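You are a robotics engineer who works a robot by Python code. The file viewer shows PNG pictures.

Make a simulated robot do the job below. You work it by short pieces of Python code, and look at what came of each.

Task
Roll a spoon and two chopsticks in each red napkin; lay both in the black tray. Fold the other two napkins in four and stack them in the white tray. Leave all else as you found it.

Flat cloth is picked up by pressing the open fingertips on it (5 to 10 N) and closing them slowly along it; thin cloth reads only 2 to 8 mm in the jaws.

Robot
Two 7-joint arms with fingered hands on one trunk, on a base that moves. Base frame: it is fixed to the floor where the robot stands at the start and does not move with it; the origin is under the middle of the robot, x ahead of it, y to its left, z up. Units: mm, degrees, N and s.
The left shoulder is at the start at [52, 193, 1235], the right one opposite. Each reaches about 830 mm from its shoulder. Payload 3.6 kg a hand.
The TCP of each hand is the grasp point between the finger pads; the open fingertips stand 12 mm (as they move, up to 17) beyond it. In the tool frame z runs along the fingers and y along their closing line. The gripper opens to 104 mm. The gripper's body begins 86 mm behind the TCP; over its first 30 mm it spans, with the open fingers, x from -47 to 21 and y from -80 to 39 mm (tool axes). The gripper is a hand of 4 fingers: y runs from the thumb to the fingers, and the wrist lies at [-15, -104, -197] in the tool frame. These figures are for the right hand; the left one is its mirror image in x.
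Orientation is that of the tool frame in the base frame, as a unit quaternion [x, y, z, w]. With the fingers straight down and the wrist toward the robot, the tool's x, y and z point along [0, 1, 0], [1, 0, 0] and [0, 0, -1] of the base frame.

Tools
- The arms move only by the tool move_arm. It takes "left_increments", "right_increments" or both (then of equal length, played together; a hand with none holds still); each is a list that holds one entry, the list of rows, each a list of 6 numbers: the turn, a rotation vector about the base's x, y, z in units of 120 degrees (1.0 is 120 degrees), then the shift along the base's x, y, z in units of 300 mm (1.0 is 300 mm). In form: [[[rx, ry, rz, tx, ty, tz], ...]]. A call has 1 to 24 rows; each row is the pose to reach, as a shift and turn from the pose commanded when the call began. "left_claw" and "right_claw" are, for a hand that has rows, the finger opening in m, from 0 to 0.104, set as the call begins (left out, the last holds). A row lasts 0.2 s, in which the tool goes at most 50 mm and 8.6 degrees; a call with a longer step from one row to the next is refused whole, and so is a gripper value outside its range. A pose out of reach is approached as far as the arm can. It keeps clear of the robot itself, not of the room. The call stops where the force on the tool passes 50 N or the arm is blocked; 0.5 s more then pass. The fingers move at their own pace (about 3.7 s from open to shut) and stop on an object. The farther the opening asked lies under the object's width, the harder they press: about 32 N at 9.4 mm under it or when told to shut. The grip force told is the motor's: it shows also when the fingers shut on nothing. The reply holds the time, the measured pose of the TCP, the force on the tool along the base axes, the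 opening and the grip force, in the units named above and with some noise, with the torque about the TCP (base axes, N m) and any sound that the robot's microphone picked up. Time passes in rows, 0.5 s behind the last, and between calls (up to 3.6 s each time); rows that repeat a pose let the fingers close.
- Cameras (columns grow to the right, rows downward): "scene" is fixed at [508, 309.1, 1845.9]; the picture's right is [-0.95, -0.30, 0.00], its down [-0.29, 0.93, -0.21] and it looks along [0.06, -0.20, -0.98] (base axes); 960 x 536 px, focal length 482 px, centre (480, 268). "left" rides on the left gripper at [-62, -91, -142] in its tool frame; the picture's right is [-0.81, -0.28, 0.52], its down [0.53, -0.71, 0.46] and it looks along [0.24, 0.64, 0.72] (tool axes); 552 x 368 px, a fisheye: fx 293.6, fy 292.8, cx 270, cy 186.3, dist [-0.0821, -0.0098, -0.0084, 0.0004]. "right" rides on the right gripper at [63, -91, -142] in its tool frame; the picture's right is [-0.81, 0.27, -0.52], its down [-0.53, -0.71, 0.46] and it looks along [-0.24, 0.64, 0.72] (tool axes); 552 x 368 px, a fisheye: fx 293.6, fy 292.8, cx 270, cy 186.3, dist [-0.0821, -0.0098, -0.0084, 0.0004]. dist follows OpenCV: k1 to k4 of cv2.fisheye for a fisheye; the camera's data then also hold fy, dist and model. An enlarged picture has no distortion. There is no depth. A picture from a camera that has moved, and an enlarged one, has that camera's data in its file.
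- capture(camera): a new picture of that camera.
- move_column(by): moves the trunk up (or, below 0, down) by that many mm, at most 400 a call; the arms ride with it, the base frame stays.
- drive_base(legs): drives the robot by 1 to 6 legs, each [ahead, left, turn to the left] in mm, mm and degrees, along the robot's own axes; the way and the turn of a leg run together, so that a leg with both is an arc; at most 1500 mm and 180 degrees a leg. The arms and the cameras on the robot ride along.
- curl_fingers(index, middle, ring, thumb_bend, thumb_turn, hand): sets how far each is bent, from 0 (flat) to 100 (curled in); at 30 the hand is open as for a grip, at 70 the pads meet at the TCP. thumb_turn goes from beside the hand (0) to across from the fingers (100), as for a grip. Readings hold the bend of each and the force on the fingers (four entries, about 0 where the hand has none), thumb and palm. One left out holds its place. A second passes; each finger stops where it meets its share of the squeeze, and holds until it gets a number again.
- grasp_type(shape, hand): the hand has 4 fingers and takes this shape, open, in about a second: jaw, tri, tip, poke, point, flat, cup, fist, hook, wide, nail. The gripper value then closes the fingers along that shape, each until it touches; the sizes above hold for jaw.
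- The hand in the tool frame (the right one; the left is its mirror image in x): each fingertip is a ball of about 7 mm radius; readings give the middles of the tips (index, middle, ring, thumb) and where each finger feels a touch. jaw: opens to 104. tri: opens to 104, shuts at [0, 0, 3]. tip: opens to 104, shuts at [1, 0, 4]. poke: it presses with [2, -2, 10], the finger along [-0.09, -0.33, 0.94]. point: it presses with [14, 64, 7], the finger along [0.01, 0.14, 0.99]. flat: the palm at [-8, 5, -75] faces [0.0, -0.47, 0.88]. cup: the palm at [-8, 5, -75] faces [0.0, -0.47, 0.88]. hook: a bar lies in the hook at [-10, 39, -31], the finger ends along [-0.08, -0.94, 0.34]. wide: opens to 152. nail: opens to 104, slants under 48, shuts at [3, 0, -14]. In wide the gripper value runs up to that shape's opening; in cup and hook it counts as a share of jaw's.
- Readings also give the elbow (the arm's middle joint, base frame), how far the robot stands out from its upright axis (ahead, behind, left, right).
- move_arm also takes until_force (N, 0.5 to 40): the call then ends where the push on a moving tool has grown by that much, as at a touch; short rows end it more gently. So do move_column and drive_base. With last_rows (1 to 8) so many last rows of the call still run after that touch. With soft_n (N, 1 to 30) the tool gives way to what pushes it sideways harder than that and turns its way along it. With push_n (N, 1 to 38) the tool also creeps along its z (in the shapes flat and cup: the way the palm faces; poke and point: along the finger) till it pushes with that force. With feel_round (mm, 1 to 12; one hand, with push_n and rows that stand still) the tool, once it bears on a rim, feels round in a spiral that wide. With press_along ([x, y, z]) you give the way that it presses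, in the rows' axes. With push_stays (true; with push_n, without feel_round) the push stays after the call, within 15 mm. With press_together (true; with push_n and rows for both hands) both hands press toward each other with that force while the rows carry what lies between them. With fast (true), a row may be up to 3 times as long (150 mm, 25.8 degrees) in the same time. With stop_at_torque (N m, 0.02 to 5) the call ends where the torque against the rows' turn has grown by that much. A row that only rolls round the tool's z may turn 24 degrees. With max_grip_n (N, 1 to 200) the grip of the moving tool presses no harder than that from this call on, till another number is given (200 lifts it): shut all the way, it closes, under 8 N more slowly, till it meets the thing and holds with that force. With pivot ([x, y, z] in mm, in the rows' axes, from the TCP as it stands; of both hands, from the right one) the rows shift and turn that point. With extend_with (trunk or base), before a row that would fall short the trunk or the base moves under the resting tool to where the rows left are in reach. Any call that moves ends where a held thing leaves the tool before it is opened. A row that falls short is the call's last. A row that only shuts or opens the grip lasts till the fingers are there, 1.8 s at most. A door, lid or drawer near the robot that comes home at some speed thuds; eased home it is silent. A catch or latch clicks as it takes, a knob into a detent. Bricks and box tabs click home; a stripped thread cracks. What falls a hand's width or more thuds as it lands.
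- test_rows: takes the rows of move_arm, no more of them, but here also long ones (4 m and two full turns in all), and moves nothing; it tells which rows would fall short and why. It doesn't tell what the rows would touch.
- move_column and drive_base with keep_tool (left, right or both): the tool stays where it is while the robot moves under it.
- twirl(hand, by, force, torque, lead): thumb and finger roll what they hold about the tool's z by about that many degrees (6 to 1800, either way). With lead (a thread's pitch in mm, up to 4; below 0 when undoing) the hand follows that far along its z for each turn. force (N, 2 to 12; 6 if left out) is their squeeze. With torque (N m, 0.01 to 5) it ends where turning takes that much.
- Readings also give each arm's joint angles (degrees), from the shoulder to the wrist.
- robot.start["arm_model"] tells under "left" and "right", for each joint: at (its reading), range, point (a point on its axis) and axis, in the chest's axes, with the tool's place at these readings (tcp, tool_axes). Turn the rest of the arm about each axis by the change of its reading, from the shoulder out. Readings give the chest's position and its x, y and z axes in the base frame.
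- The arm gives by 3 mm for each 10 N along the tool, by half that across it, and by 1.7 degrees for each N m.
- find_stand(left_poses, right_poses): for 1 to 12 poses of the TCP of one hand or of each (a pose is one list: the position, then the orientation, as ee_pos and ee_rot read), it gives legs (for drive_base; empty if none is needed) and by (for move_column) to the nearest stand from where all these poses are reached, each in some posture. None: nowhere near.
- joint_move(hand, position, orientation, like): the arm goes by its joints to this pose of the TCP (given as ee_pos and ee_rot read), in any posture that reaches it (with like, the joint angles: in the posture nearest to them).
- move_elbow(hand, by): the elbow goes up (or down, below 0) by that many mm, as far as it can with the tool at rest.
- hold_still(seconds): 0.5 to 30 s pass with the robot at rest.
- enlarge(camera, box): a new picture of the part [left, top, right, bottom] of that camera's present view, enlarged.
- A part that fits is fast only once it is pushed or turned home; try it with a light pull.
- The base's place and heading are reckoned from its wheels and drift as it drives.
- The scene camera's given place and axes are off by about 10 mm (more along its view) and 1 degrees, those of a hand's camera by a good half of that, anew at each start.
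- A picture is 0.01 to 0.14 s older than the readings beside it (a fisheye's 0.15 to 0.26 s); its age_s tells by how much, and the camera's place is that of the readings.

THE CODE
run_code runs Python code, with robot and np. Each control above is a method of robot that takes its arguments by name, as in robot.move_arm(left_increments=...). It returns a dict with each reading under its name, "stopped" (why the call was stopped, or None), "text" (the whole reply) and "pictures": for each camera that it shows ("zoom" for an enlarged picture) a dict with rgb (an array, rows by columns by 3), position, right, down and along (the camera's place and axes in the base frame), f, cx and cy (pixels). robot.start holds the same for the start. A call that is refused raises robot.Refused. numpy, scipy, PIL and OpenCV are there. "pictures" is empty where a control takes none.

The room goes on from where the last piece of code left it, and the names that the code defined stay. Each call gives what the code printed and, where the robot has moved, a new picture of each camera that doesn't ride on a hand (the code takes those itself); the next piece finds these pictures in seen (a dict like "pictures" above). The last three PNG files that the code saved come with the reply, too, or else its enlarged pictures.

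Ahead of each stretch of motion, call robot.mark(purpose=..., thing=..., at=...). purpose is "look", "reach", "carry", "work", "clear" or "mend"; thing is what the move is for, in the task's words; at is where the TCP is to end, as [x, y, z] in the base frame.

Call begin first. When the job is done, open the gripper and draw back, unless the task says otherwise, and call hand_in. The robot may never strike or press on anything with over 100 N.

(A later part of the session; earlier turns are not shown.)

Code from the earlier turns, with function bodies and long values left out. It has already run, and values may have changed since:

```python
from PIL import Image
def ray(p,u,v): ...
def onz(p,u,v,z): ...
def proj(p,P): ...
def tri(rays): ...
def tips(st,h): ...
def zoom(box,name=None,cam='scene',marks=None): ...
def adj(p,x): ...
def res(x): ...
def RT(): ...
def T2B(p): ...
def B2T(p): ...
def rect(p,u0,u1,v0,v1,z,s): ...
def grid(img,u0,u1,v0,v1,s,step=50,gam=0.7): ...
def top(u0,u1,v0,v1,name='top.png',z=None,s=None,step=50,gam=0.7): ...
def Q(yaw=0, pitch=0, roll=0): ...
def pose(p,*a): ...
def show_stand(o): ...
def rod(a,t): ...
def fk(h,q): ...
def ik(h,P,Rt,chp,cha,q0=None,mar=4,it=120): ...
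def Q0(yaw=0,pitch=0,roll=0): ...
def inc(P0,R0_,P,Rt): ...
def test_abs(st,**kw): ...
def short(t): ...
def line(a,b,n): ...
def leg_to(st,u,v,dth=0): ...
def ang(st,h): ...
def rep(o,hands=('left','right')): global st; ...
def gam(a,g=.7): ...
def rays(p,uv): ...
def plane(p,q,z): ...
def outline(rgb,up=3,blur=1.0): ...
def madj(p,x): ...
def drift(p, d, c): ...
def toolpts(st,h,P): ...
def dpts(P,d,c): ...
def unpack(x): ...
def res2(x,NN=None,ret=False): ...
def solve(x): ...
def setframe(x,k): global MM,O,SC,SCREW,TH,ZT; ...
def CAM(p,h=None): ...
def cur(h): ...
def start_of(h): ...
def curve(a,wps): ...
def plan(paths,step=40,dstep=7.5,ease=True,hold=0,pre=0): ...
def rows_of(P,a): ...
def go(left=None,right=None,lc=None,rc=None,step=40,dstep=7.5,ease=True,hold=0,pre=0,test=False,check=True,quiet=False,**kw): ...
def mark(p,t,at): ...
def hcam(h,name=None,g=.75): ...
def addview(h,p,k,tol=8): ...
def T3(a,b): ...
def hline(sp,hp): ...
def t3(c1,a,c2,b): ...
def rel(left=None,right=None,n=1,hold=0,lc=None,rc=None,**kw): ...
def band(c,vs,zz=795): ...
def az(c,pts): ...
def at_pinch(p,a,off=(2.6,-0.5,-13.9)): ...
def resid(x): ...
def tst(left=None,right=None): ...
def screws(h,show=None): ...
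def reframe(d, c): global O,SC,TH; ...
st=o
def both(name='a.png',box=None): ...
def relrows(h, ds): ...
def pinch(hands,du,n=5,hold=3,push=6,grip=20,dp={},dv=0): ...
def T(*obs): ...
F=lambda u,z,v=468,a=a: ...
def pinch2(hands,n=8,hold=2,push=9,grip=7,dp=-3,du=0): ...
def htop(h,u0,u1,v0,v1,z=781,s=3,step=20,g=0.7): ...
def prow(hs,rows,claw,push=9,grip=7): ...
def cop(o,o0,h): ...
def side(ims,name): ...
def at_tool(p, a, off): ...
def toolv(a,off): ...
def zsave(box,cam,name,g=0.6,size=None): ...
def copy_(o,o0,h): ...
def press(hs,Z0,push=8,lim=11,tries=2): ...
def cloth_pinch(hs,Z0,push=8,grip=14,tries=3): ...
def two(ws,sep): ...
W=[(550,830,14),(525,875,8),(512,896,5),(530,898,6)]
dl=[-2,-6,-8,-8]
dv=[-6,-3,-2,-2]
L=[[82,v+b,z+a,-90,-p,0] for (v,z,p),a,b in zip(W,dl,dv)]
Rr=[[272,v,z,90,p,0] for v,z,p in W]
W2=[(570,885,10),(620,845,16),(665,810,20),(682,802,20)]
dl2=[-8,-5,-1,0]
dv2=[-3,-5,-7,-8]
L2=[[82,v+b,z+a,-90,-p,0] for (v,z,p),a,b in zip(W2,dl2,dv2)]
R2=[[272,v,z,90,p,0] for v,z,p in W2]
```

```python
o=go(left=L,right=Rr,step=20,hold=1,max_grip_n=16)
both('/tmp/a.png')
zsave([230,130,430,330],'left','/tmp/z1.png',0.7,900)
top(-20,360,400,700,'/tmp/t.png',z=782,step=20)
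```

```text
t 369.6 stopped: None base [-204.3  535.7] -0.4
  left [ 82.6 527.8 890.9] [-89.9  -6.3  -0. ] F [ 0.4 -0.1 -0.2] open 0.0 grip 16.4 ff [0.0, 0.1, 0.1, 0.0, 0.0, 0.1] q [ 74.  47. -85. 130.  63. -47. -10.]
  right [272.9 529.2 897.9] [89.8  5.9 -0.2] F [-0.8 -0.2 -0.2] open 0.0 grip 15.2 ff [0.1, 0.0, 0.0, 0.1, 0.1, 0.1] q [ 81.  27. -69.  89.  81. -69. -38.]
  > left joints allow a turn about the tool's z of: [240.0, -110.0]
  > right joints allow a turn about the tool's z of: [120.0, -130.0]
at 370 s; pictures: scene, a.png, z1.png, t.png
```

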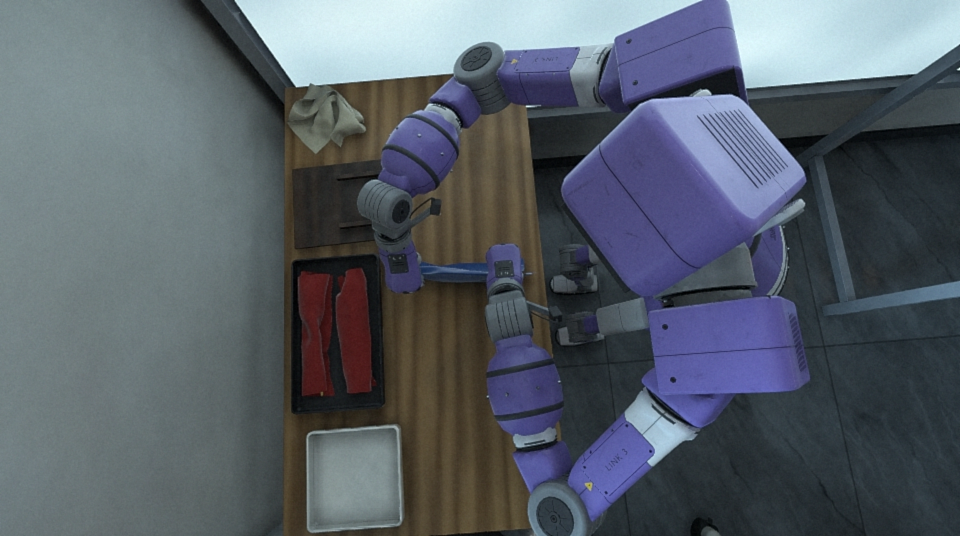

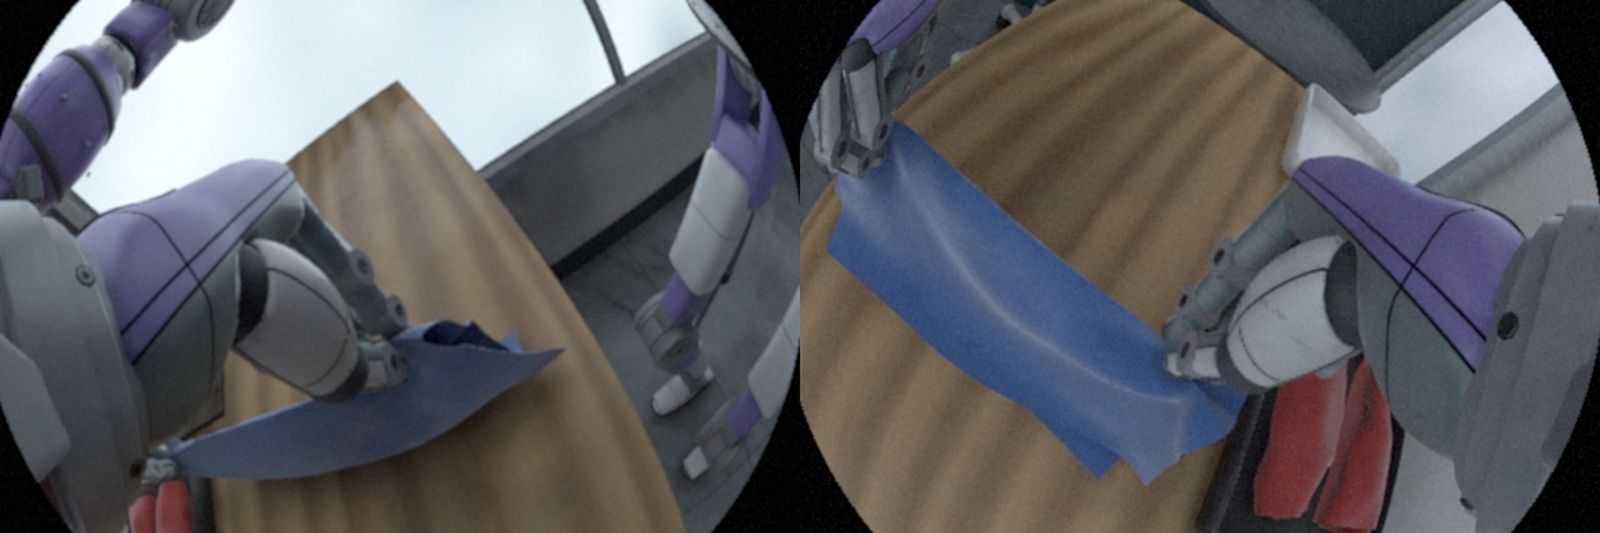

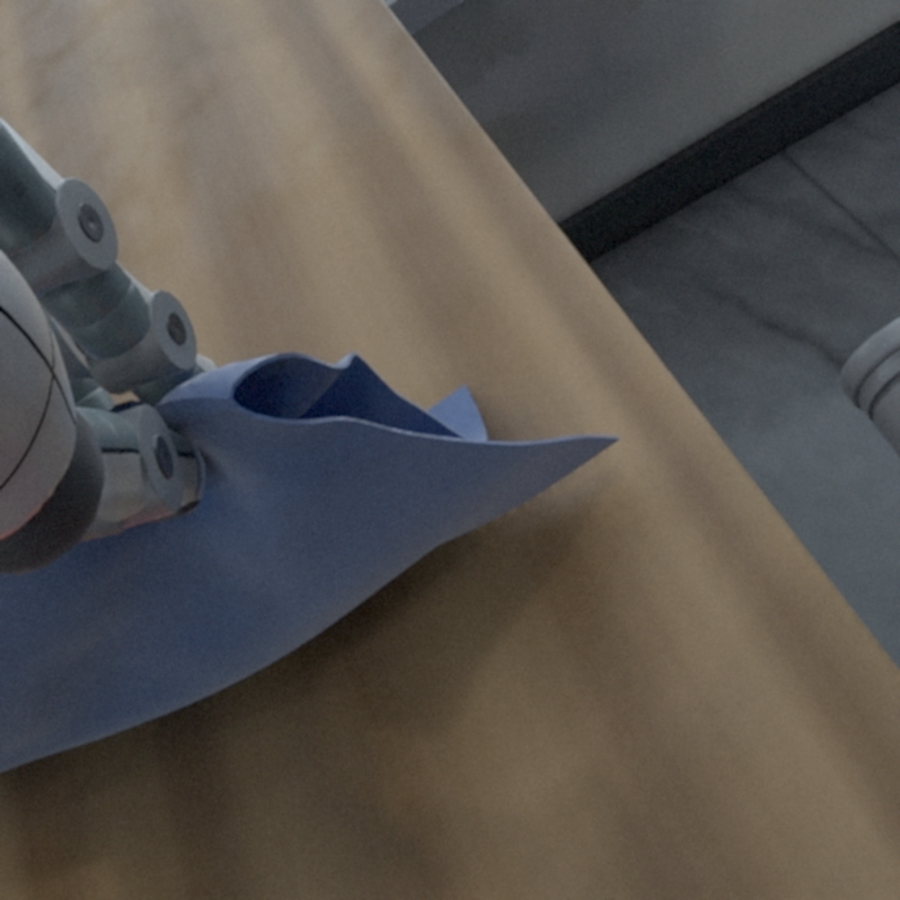

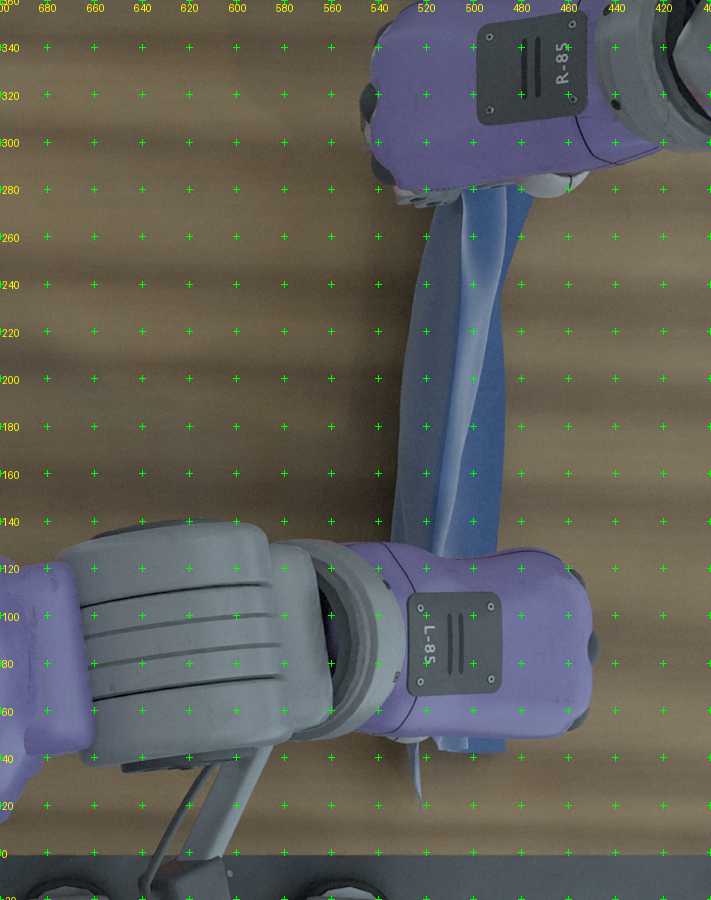

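```python
ZL=zsave([230,130,430,330],'left','/tmp/z1.png',0.7)
ZR=zsave([0,60,330,368],'right','/tmp/z2.png',0.7)
ZS=zsave([390,225,550,315],'scene','/tmp/z3.png',0.6)
print(ZL['rgb'].shape,ZR['rgb'].shape,ZS['rgb'].shape)
```

```text
(552, 552, 3) (552, 552, 3) (536, 960, 3)
at 370 s; pictures: z1.png, z2.png, z3.png
```

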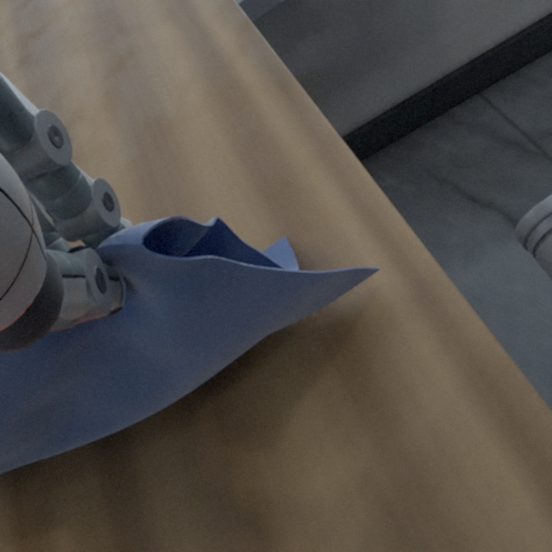

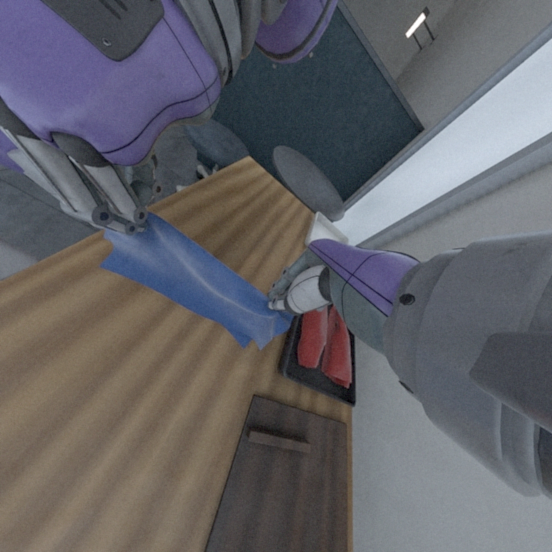

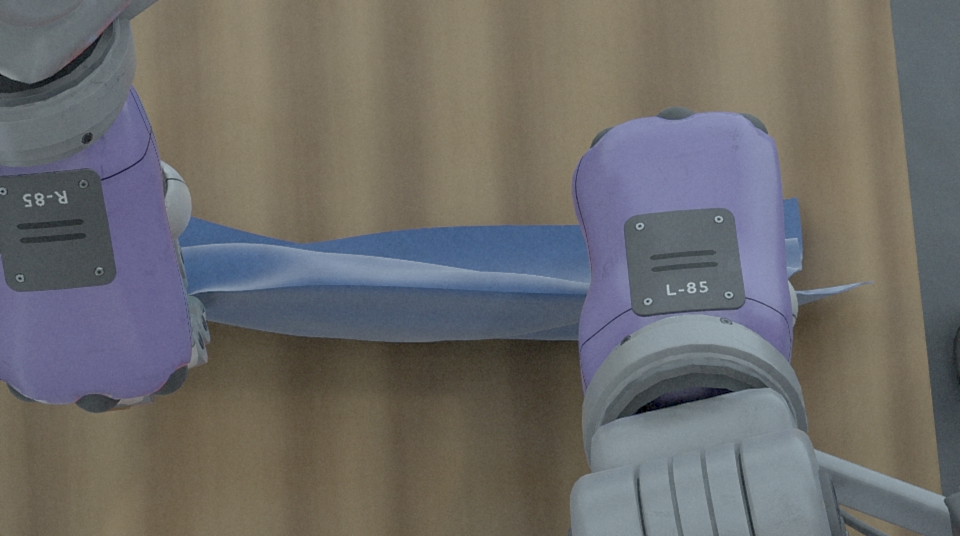

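```python
cL=CAM(ZL,'left');cS=CAM(ZS)
print('B',t3(cL,(379,269),cS,(873,282)))
print('A',t3(cL,(286,237),cS,(799,200)), B2T(onz(cS,799,200,781)))
ZR=zsave([150,230,310,368],'right','/tmp/z2.png',0.7)
side([htop('right',180,380,420,620,z=781,s=3.4)],'/tmp/h.png')
print([B2T(p) for p in tips(st,'left')],[B2T(p) for p in tips(st,'right')])
```

```text
B (array([ 17.5, 523.1, 785.1]), [0.4, 0.4])
A (array([ 42.1, 487.4, 778.6]), [0.6, 0.6]) [ 41.8 487.7 781. ]
[array([ 74.9, 527.6, 888.3]), array([ 94.1, 526.2, 887.6]), array([107.1, 538.9, 954.8]), array([ 86. , 536.4, 887.1])] [array([263.9, 533.5, 892.4]), array([282. , 527.3, 894.2]), array([298.5, 531.2, 965.1]), array([270.3, 521.9, 894.4])]
at 370 s; pictures: z2.png, h.png
```

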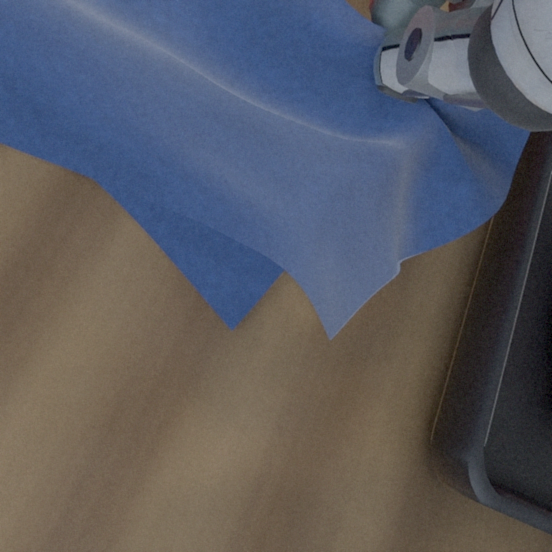

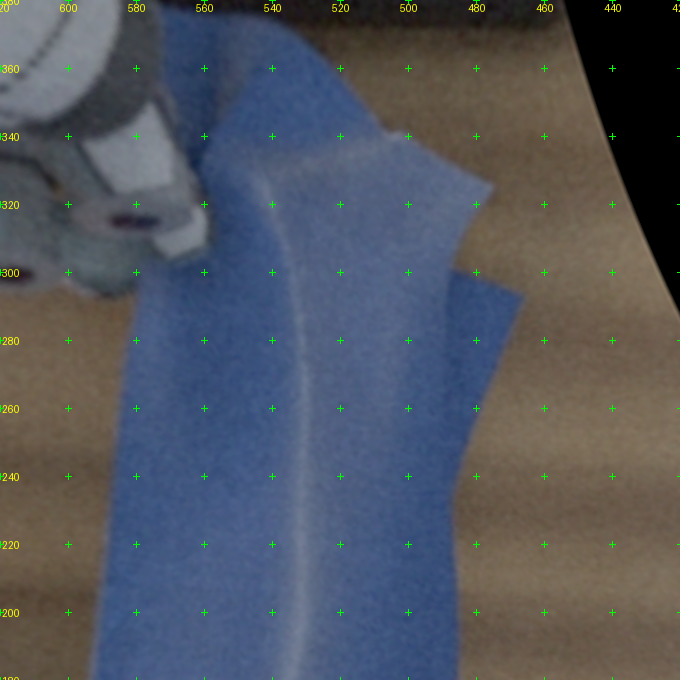

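```python
mark('mend','blue napkin',[272,622,802])
W2=[(556,874,10),(590,834,16),(613,809,20),(622,802,20)]
dl2=[-8,-5,-1,0]; dv2=[-3,-5,-7,-8]
L2=[[82,v+b,z+a,-90,-p,0] for (v,z,p),a,b in zip(W2,dl2,dv2)];R2=[[272,v,z,90,p,0] for v,z,p in W2]
o=go(left=L2,right=R2,step=17,max_grip_n=16)
top(-20,360,440,720,'/tmp/t0.png',z=782,step=20)
mark('clear','blue napkin',[82,655,835])
o=go(left=[[82,616,803,-90,-20,0],[82,636,810,-90,-20,0],[80,655,835,-85,-15,0]],lc=24,pre=2,step=14)
both('/tmp/a.png')
top(-20,360,440,720,'/tmp/t.png',z=782,step=20)
```

```text
t 371.8 stopped: None base [-204.4  535.7] -0.4
  left [ 82.3 614.3 802.7] [-89.9 -20.   -0.1] F [ 0.5 -0.3 -0.2] open 0.0 grip 16.3 ff [0.0, 0.0, 0.0, 0.0, 0.0, 0.0] q [ 56.  61. -82. 113. 114. -27. -81.]
  right [272.  621.8 800.9] [89.8 20.  -0. ] F [-0.8 -0.2  0.5] open 0.0 grip 16.0 ff [0.1, 0.1, 0.0, 0.0, 0.0, 0.1] q [ 80.   1. -79.  60.  67. -68. -34.]
  > left joints allow a turn about the tool's z of: [230.0, -10.0]
  > right joints allow a turn about the tool's z of: [120.0, -30.0]
t 374.3 stopped: None base [-204.4  535.8] -0.4
  left [ 79.9 655.1 835.3] [-84.9 -15.3  -0.4] F [ 0.2 -0.3  0.3] open 23.8 grip 0.0 ff [0.0, 0.0, 0.0, 0.0, 0.0, 0.1] q [ 62.  71. -85. 122. 106. -25. -68.]
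  > left joints allow a turn about the tool's z of: [230.0, -10.0]
at 374 s; pictures: scene, t0.png, a.png, t.png
```

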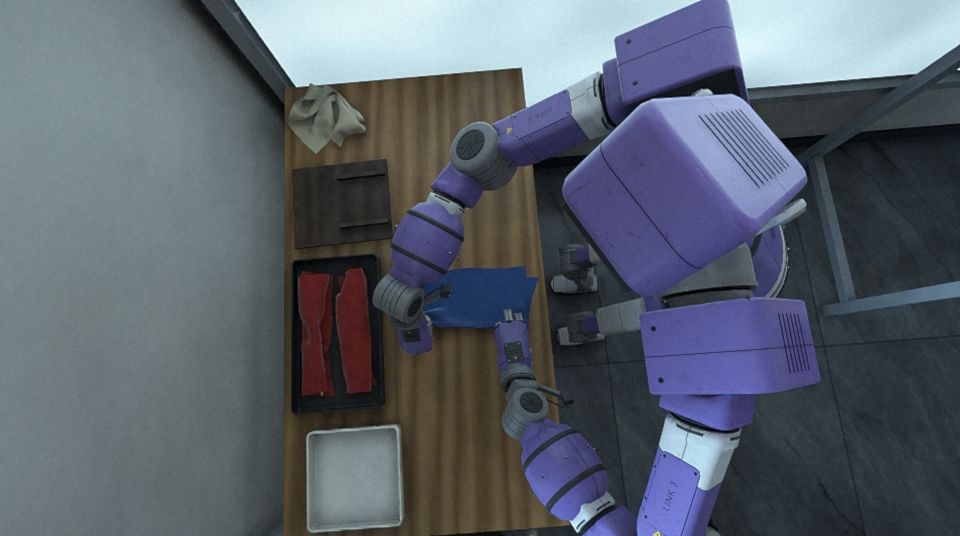

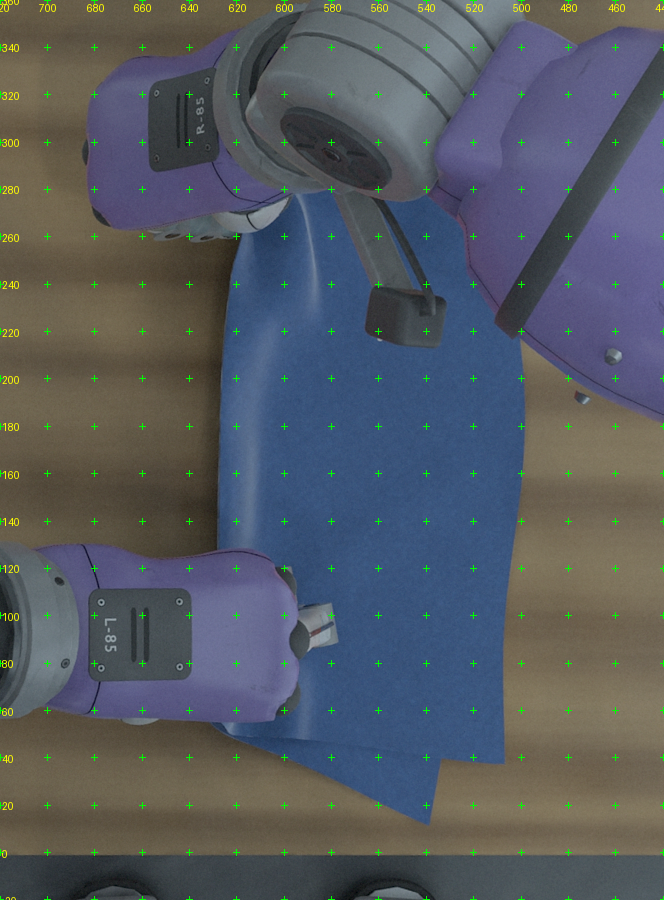

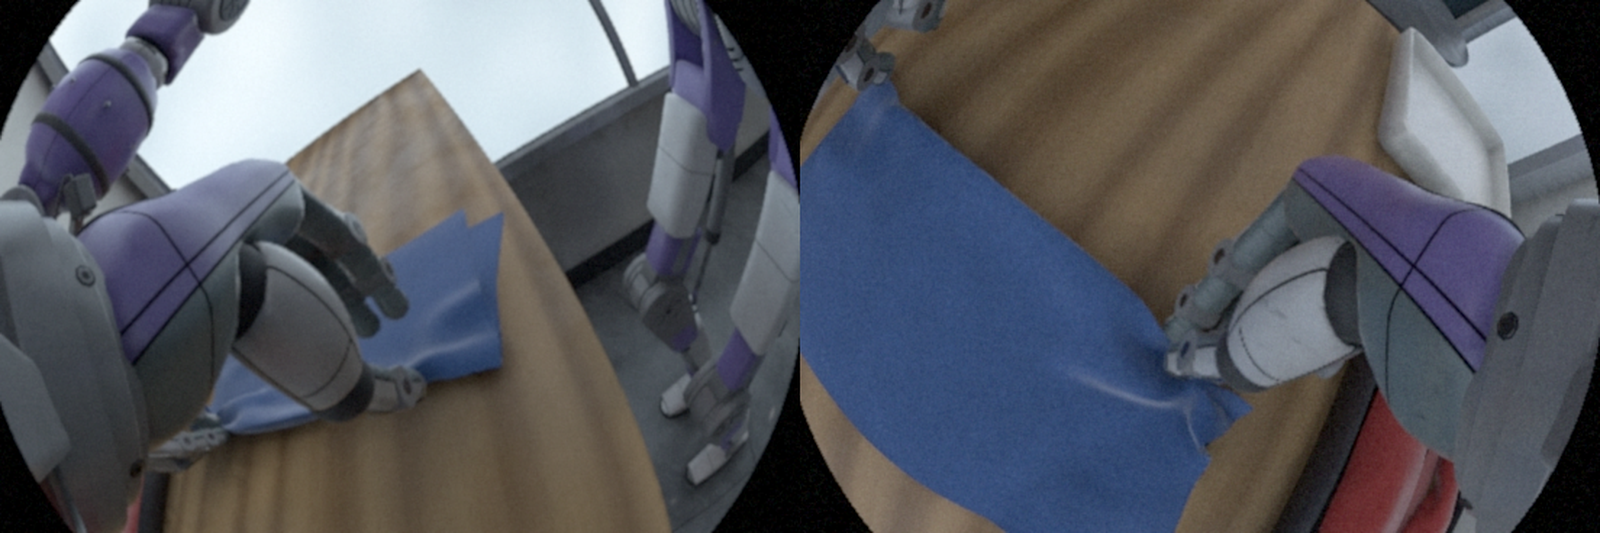

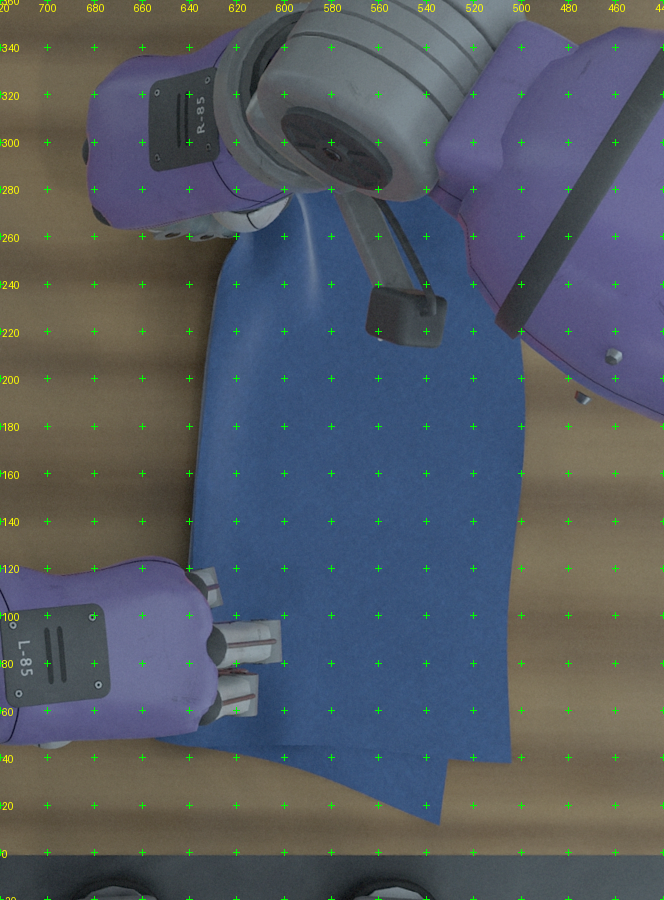

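```python
go(left=[[76,610,850,-50,-5,0],[70,540,835,-10,0,0],[68,513,800,0,0.3,0]],step=30,test=True)
go(left=[[76,610,850,-50,-5,0],[70,540,835,-10,0,0],[68,513,800,0,0.3,0],[60,550,880,-10,0,0],[44,552,800,-10,0,0]],step=30,test=True)
print(B2T(st['right_elbow']),B2T(st['left_elbow']))
```

```text
13 rows: every row is in reach
19 rows: every row is in reach
[ 114.7  364.3 1076. ] [ -65.2 1014.5 1138. ]
at 374 s; pictures: scene
```

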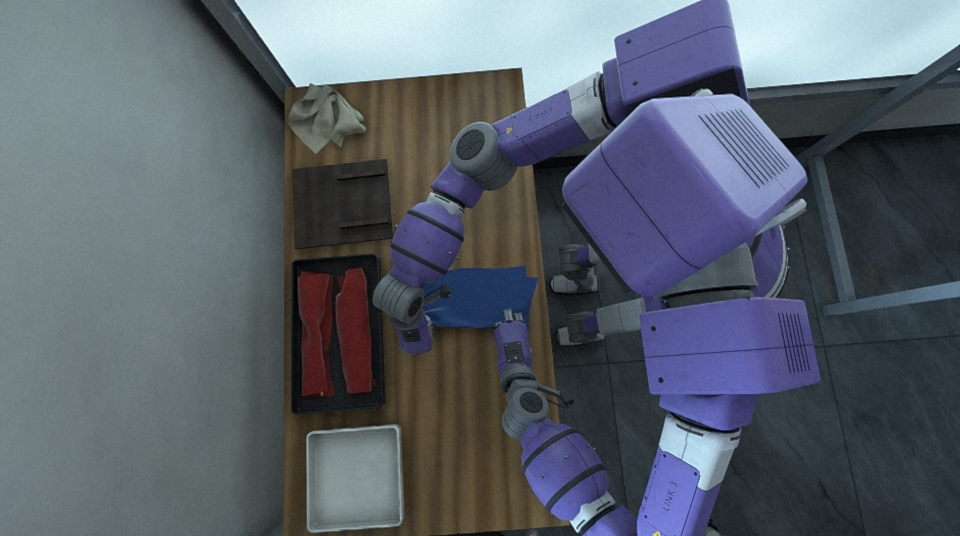

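```python
mark('mend','blue napkin',[68,516,825])
o=robot.grasp_type(shape='tip',hand='left');st=o
o=go(left=[[76,610,848,-50,-5,0],[70,545,840,-12,0,0],[68,518,825,0,0.3,0]],lc=30,step=25)
print(st['left_fingertips'])
side([htop('left',-10,350,460,700,z=782,s=2.6)],'/tmp/h.png')
zsave([130,30,400,330],'left','/tmp/z1.png',0.7,900)
```

```text
t 378.7 stopped: None base [-204.4  535.8] -0.4
  left [ 67.8 517.8 825. ] [ 0.1  0.2 -0.1] F [ 0.2 -0.1 -0.3] open 31.7 grip 0.1 ff [0.0, 0.0, 0.1, 0.0, 0.0, 0.0] q [  27.   18.  -69.  129.  -24. -100.   64.]
  > left joints allow a turn about the tool's z of: [140.0, -30.0]
[[0.1, 22.6, 3.9], [8.7, -4.0, -47.4], [25.3, -7.0, -55.6], [-0.1, -22.9, 3.1]]
at 379 s; pictures: scene, h.png, z1.png
```

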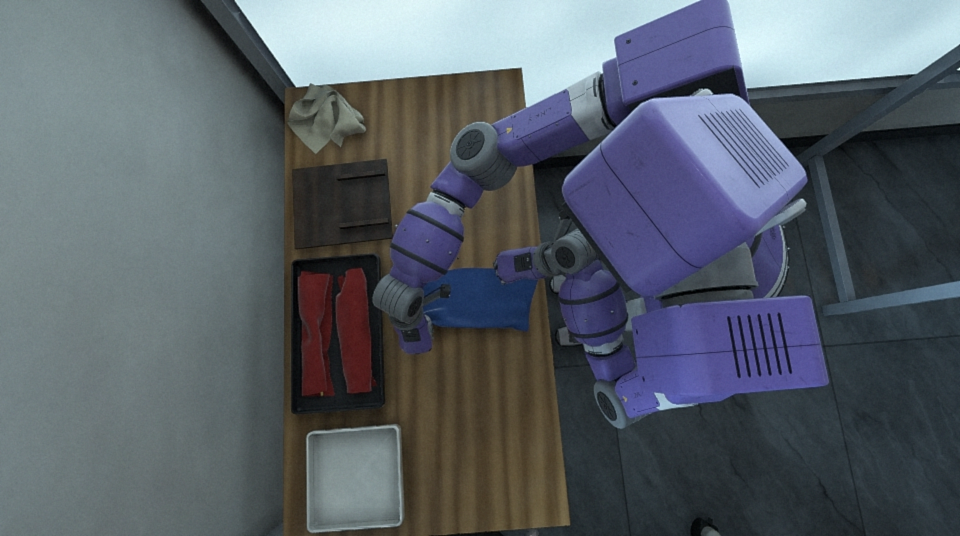

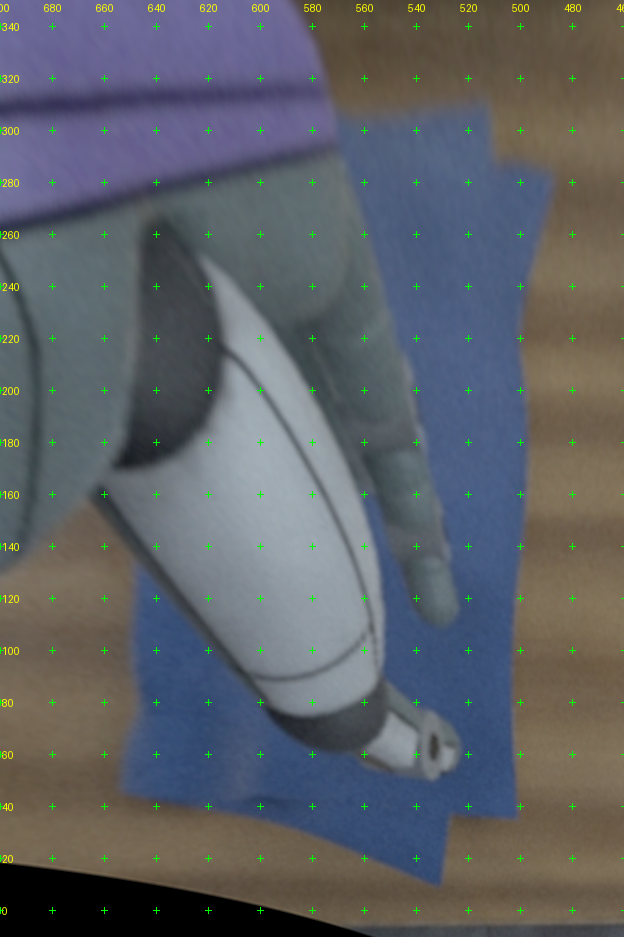

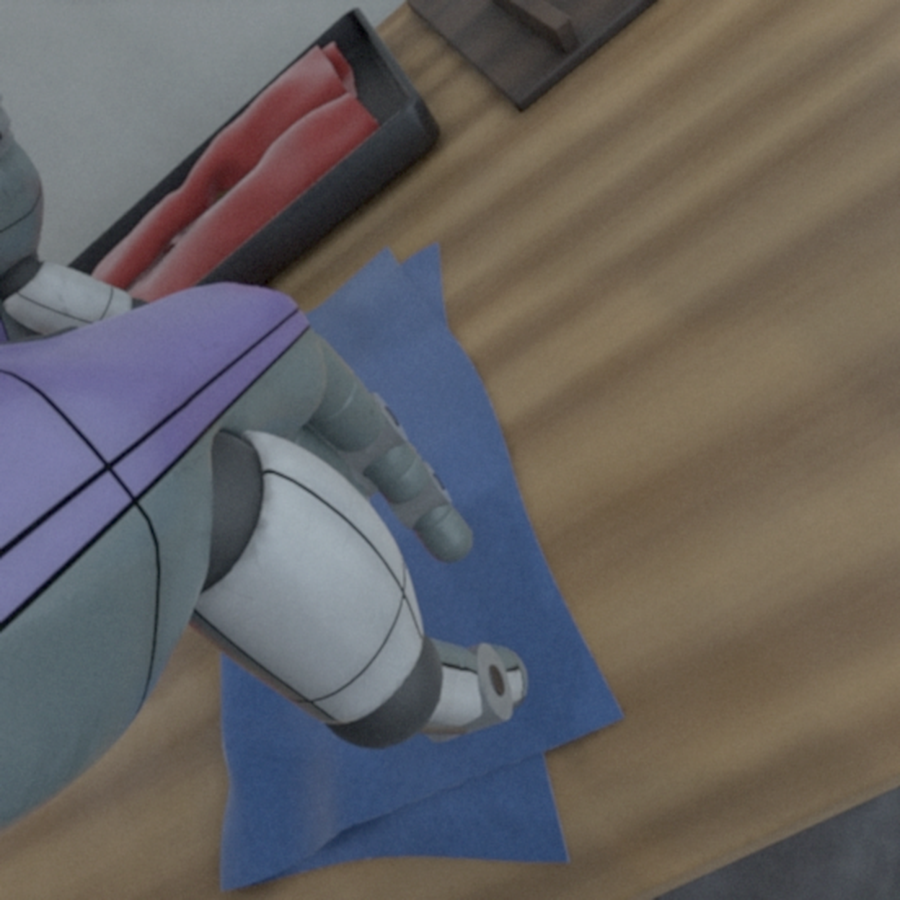

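```python
mark('mend','blue napkin',[70.5,512.5,792])
Z0=go(left=[[70.5,512.5,796,0,0.0,0]],step=15,hold=1)
o=prow(['left'],[[0,0,0,0,0]]*4,None,push=7,grip=16)
print(copy_(o,Z0,'left'),cop(o,Z0,'left'))
side([htop('left',0,140,470,600,z=781,s=5,step=10)],'/tmp/h.png')
```

```text
t 379.7 stopped: None base [-204.3  535.8] -0.4
  left [ 70.7 512.5 796.9] [ 0.1 -0.3 -0.2] F [-0.1  0.  -0.3] open 31.7 grip 0.2 ff [0.0, 0.0, 0.1, 0.0, 0.0, 0.0] q [ 27.  18. -70. 124. -24. -96.  68.]
  > left joints allow a turn about the tool's z of: [130.0, -40.0]
t 381.0 stopped: None base [-204.3  535.7] -0.4
  left [ 70.  512.6 791. ] [ 0.1 -0.2 -0.3] F [-1.1  0.1  5.5] open 31.0 grip 7.6 ff [0.0, 0.0, 0.1, 0.0, 2.9, 0.0] q [ 26.  18. -70. 123. -25. -94.  68.]
  > left joints allow a turn about the tool's z of: [130.0, -40.0]
left [-0.04, 0.12, 0.01] [[-0.5, 16.5, 1.8], [8.9, -3.3, -48.7], [24.6, -7.0, -57.9], [-0.1, -18.1, 0.8]] [None, None, None, [-3.2, -19.9, 11.7]]
(np.float64(-22.873057744528452), np.float64(5.803834938888284)) cop x 2 y -23  F [0.1, -1.0, -5.8] M [-0.04, 0.12, 0.01] M0 [0.0, -0.02, 0.02]
at 381 s; pictures: scene, h.png
```

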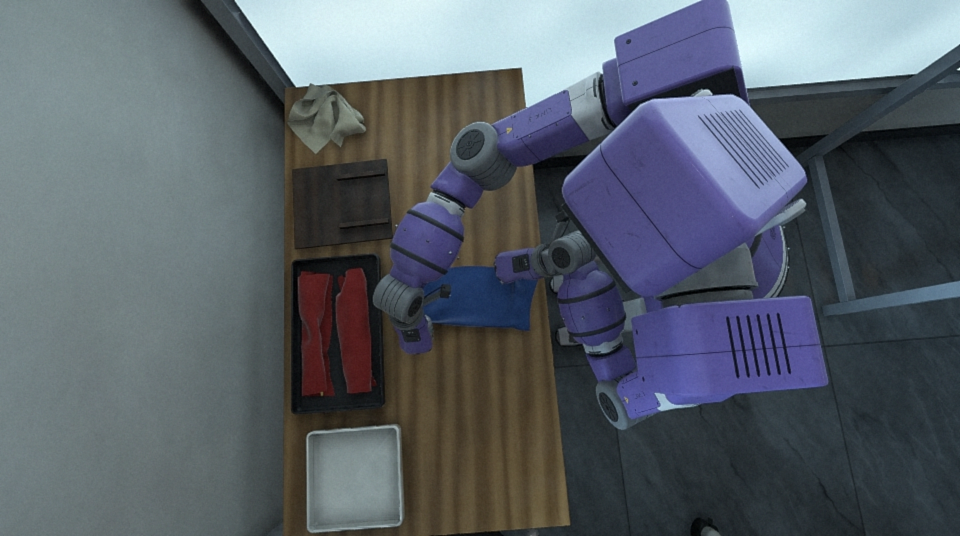

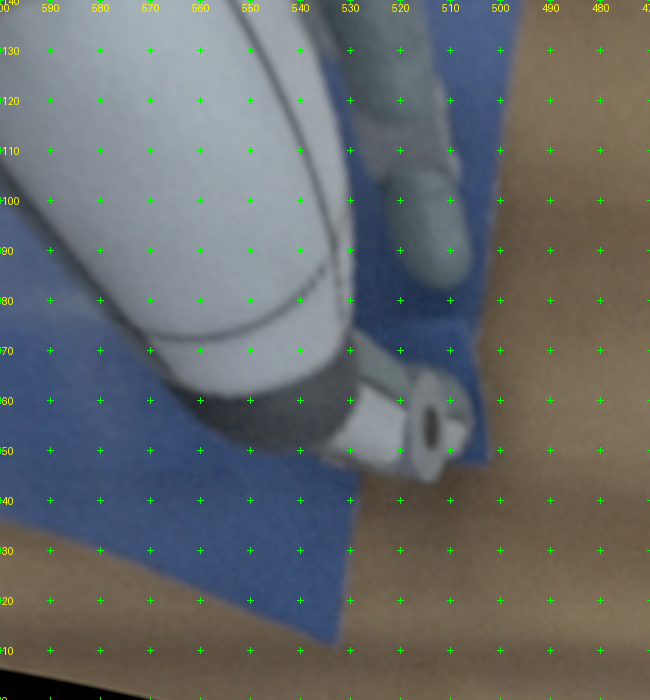

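```python
o=prow(['left'],[[0,0,0,0,0.7]]*8,0,push=7,grip=14)
print(copy_(o,Z0,'left'))
side([htop('left',0,140,470,600,z=781,s=5,step=10)],'/tmp/h.png')
zsave([200,150,380,330],'left','/tmp/z1.png',0.7,900)
```

```text
t 383.2 stopped: None base [-204.4  535.8] -0.4
  left [ 70.2 511.7 790.4] [ 0.1  0.4 -0.4] F [-0.4 -0.8  4.5] open 11.9 grip 14.0 ff [0.0, 0.0, 0.1, 0.0, 0.4, 0.0] q [ 26.  18. -70. 123. -24. -94.  68.]
  > left joints allow a turn about the tool's z of: [130.0, -40.0]
left [-0.03, 0.01, 0.02] [[-2.3, 7.4, 1.6], [8.9, -2.4, -57.4], [24.7, -4.3, -64.9], [-0.7, -6.9, 0.7]] [None, None, None, [-4.0, -9.3, 9.6]]
(np.float64(-7.2047668415056005), np.float64(4.791304660745023))
at 383 s; pictures: scene, h.png, z1.png
```

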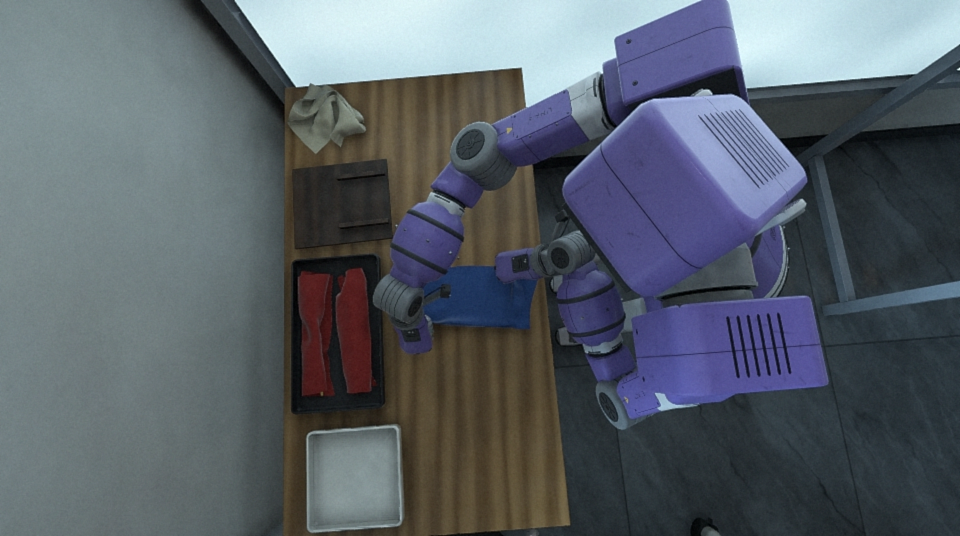

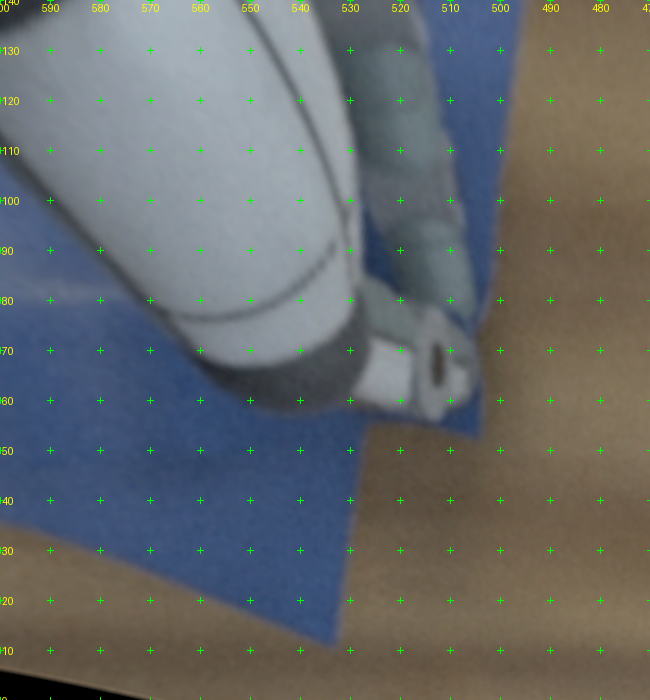

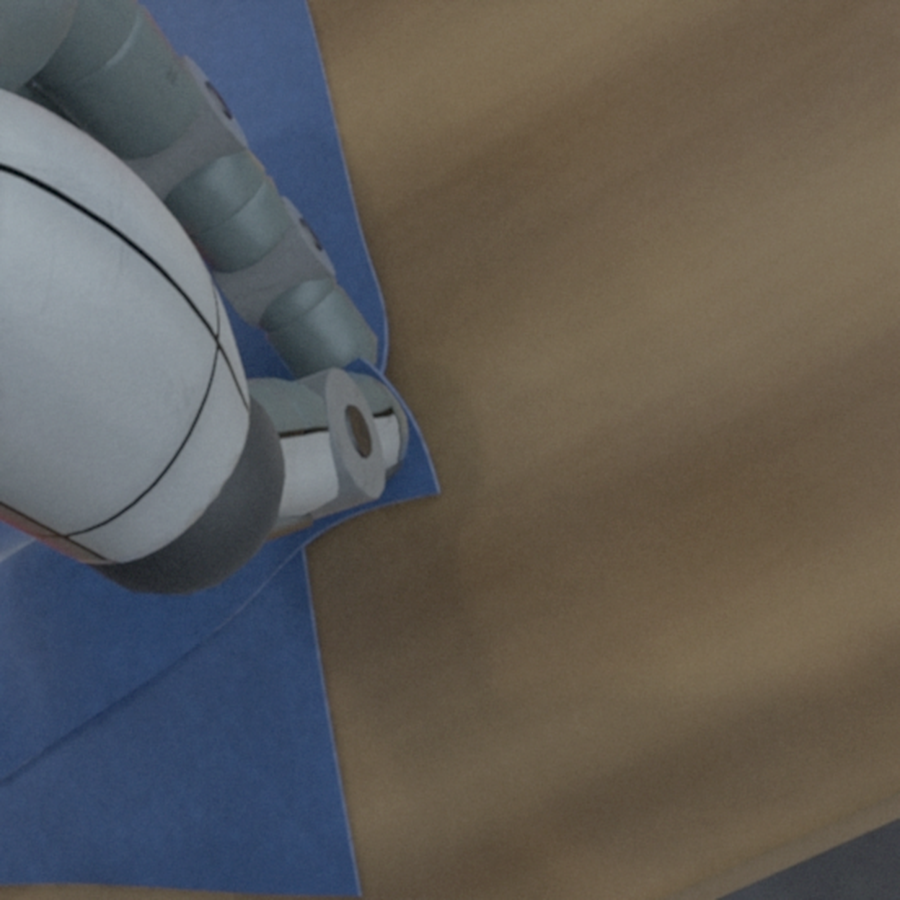

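```python
mark('mend','blue napkin',[74,572,862])
o=go(left=[[70,516,805,-1,0,0],[70,540,845,-6,0,0],[74,572,862,-10,0,0]],step=14,hold=1,max_grip_n=16)
print(st['right_force'],st['right_grip_force'])
side([htop('left',-10,350,460,700,z=782,s=2.6)],'/tmp/h.png')
top(-20,360,440,720,'/tmp/t.png',z=782,step=20)
both('/tmp/a.png')
```

```text
t 385.4 stopped: stopped in row 10 (left hand): the held thing left the tool; the commanded pose is now the measured one base [-204.4  535.8] -0.4
  left [ 74.1 573.5 859.5] [-10.2   0.2   0.1] F [ 0.1  0.1 -0.7] open 0.0 grip 2.4 ff [0.0, 0.0, 0.0, 0.0, 0.0, 0.1] q [ 29.  31. -64. 142. -11. -97.  56.]
  > left joints allow a turn about the tool's z of: [150.0, -40.0]
  > stopped in row 10 (left hand): the held thing left the tool; the commanded pose is now the measured one
[-0.3, 0.0, 0.2] 16.2
at 385 s; pictures: scene, h.png, t.png, a.png
```

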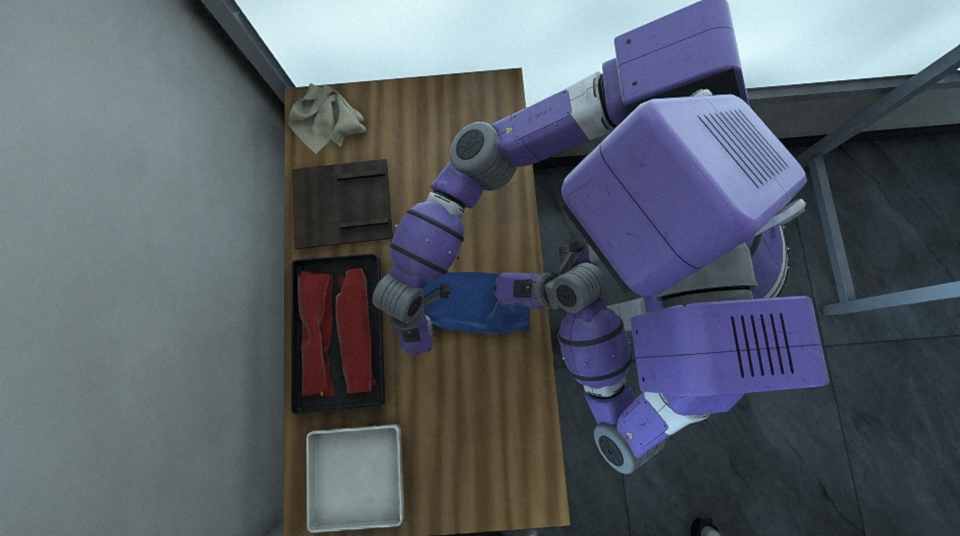

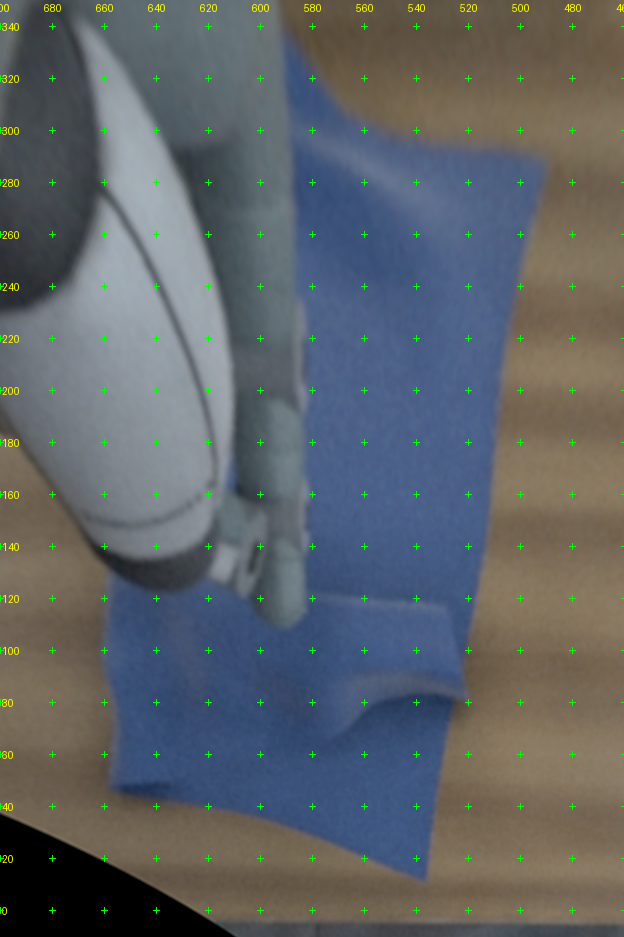

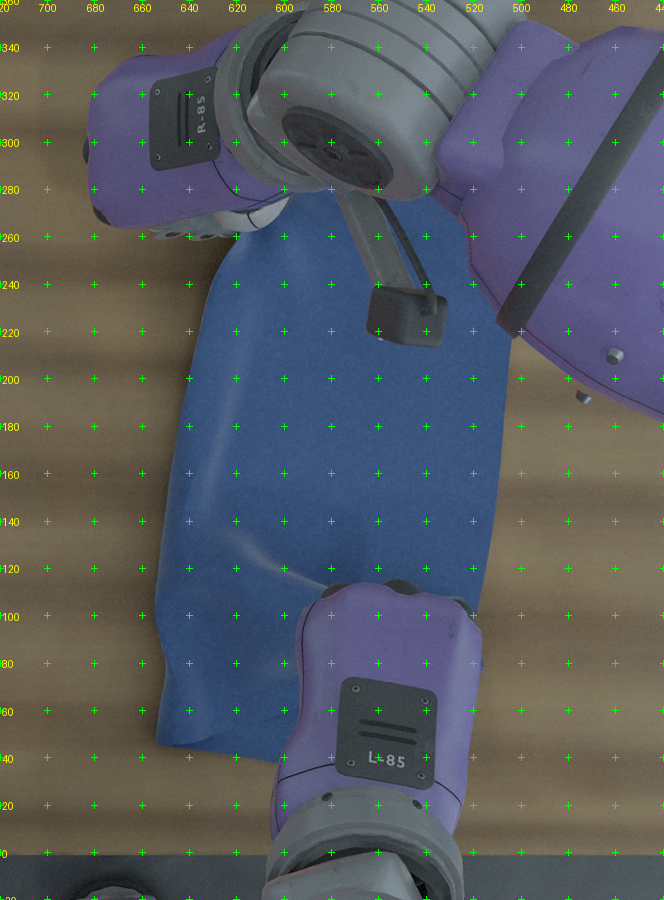

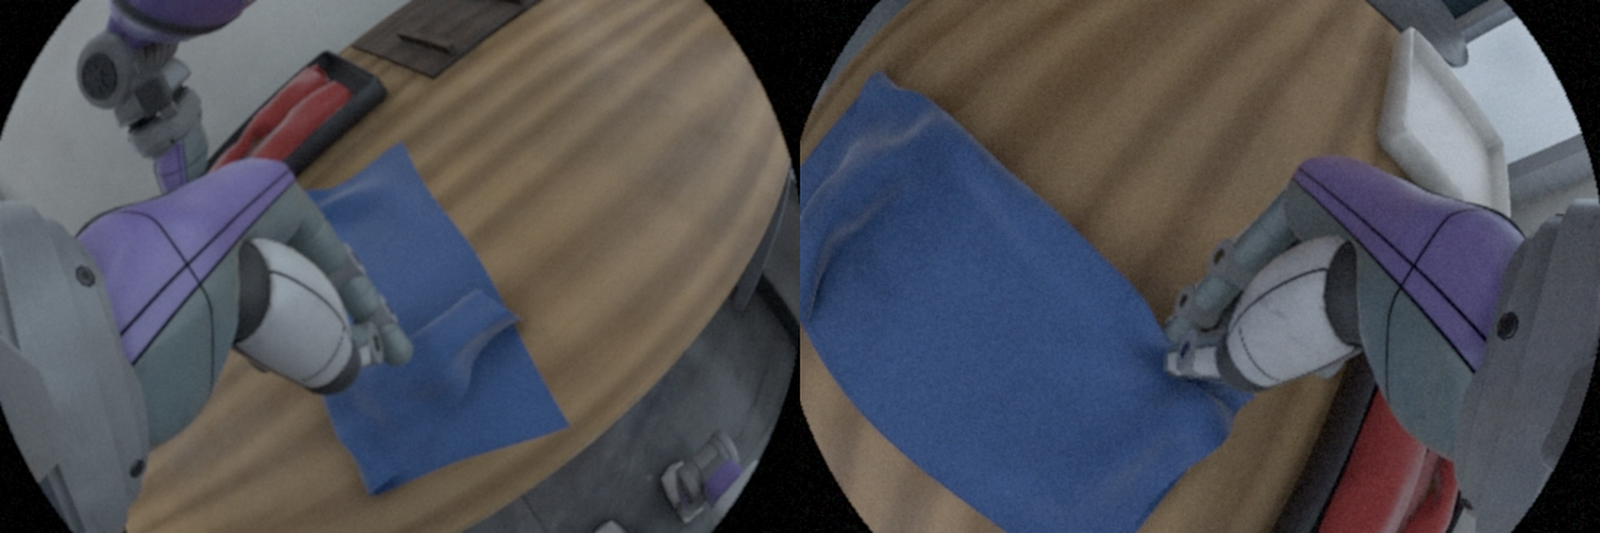

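```python
zsave([200,80,410,350],'left','/tmp/z1.png',0.7,1100)
side([htop('right',20,360,480,700,z=782,s=2.8)],'/tmp/h.png')
out,s=top(-20,360,440,720,None,z=782,step=20)
g=out.astype(np.float32); g=np.clip((g[...,2]-85)*4.5,0,255).astype(np.uint8)
print(out[400,350],st['left_fingertips'])
Z=zoom([230,110,410,330],cam='left'); a=Z['rgb'].astype(np.float32)[...,2]; m=np.median(a[200:350,200:300]); 
Image.fromarray(np.clip((a-m)*5+128,0,255).astype(np.uint8)).resize((1100,1100),Image.LANCZOS).save('/tmp/z2.png')
```

```text
[31 53 91] [[-2.3, -3.5, 0.9], [9.4, -4.2, -50.0], [24.1, -6.8, -57.6], [7.1, 3.0, -1.7]]
at 385 s; pictures: z1.png, h.png, z2.png
```

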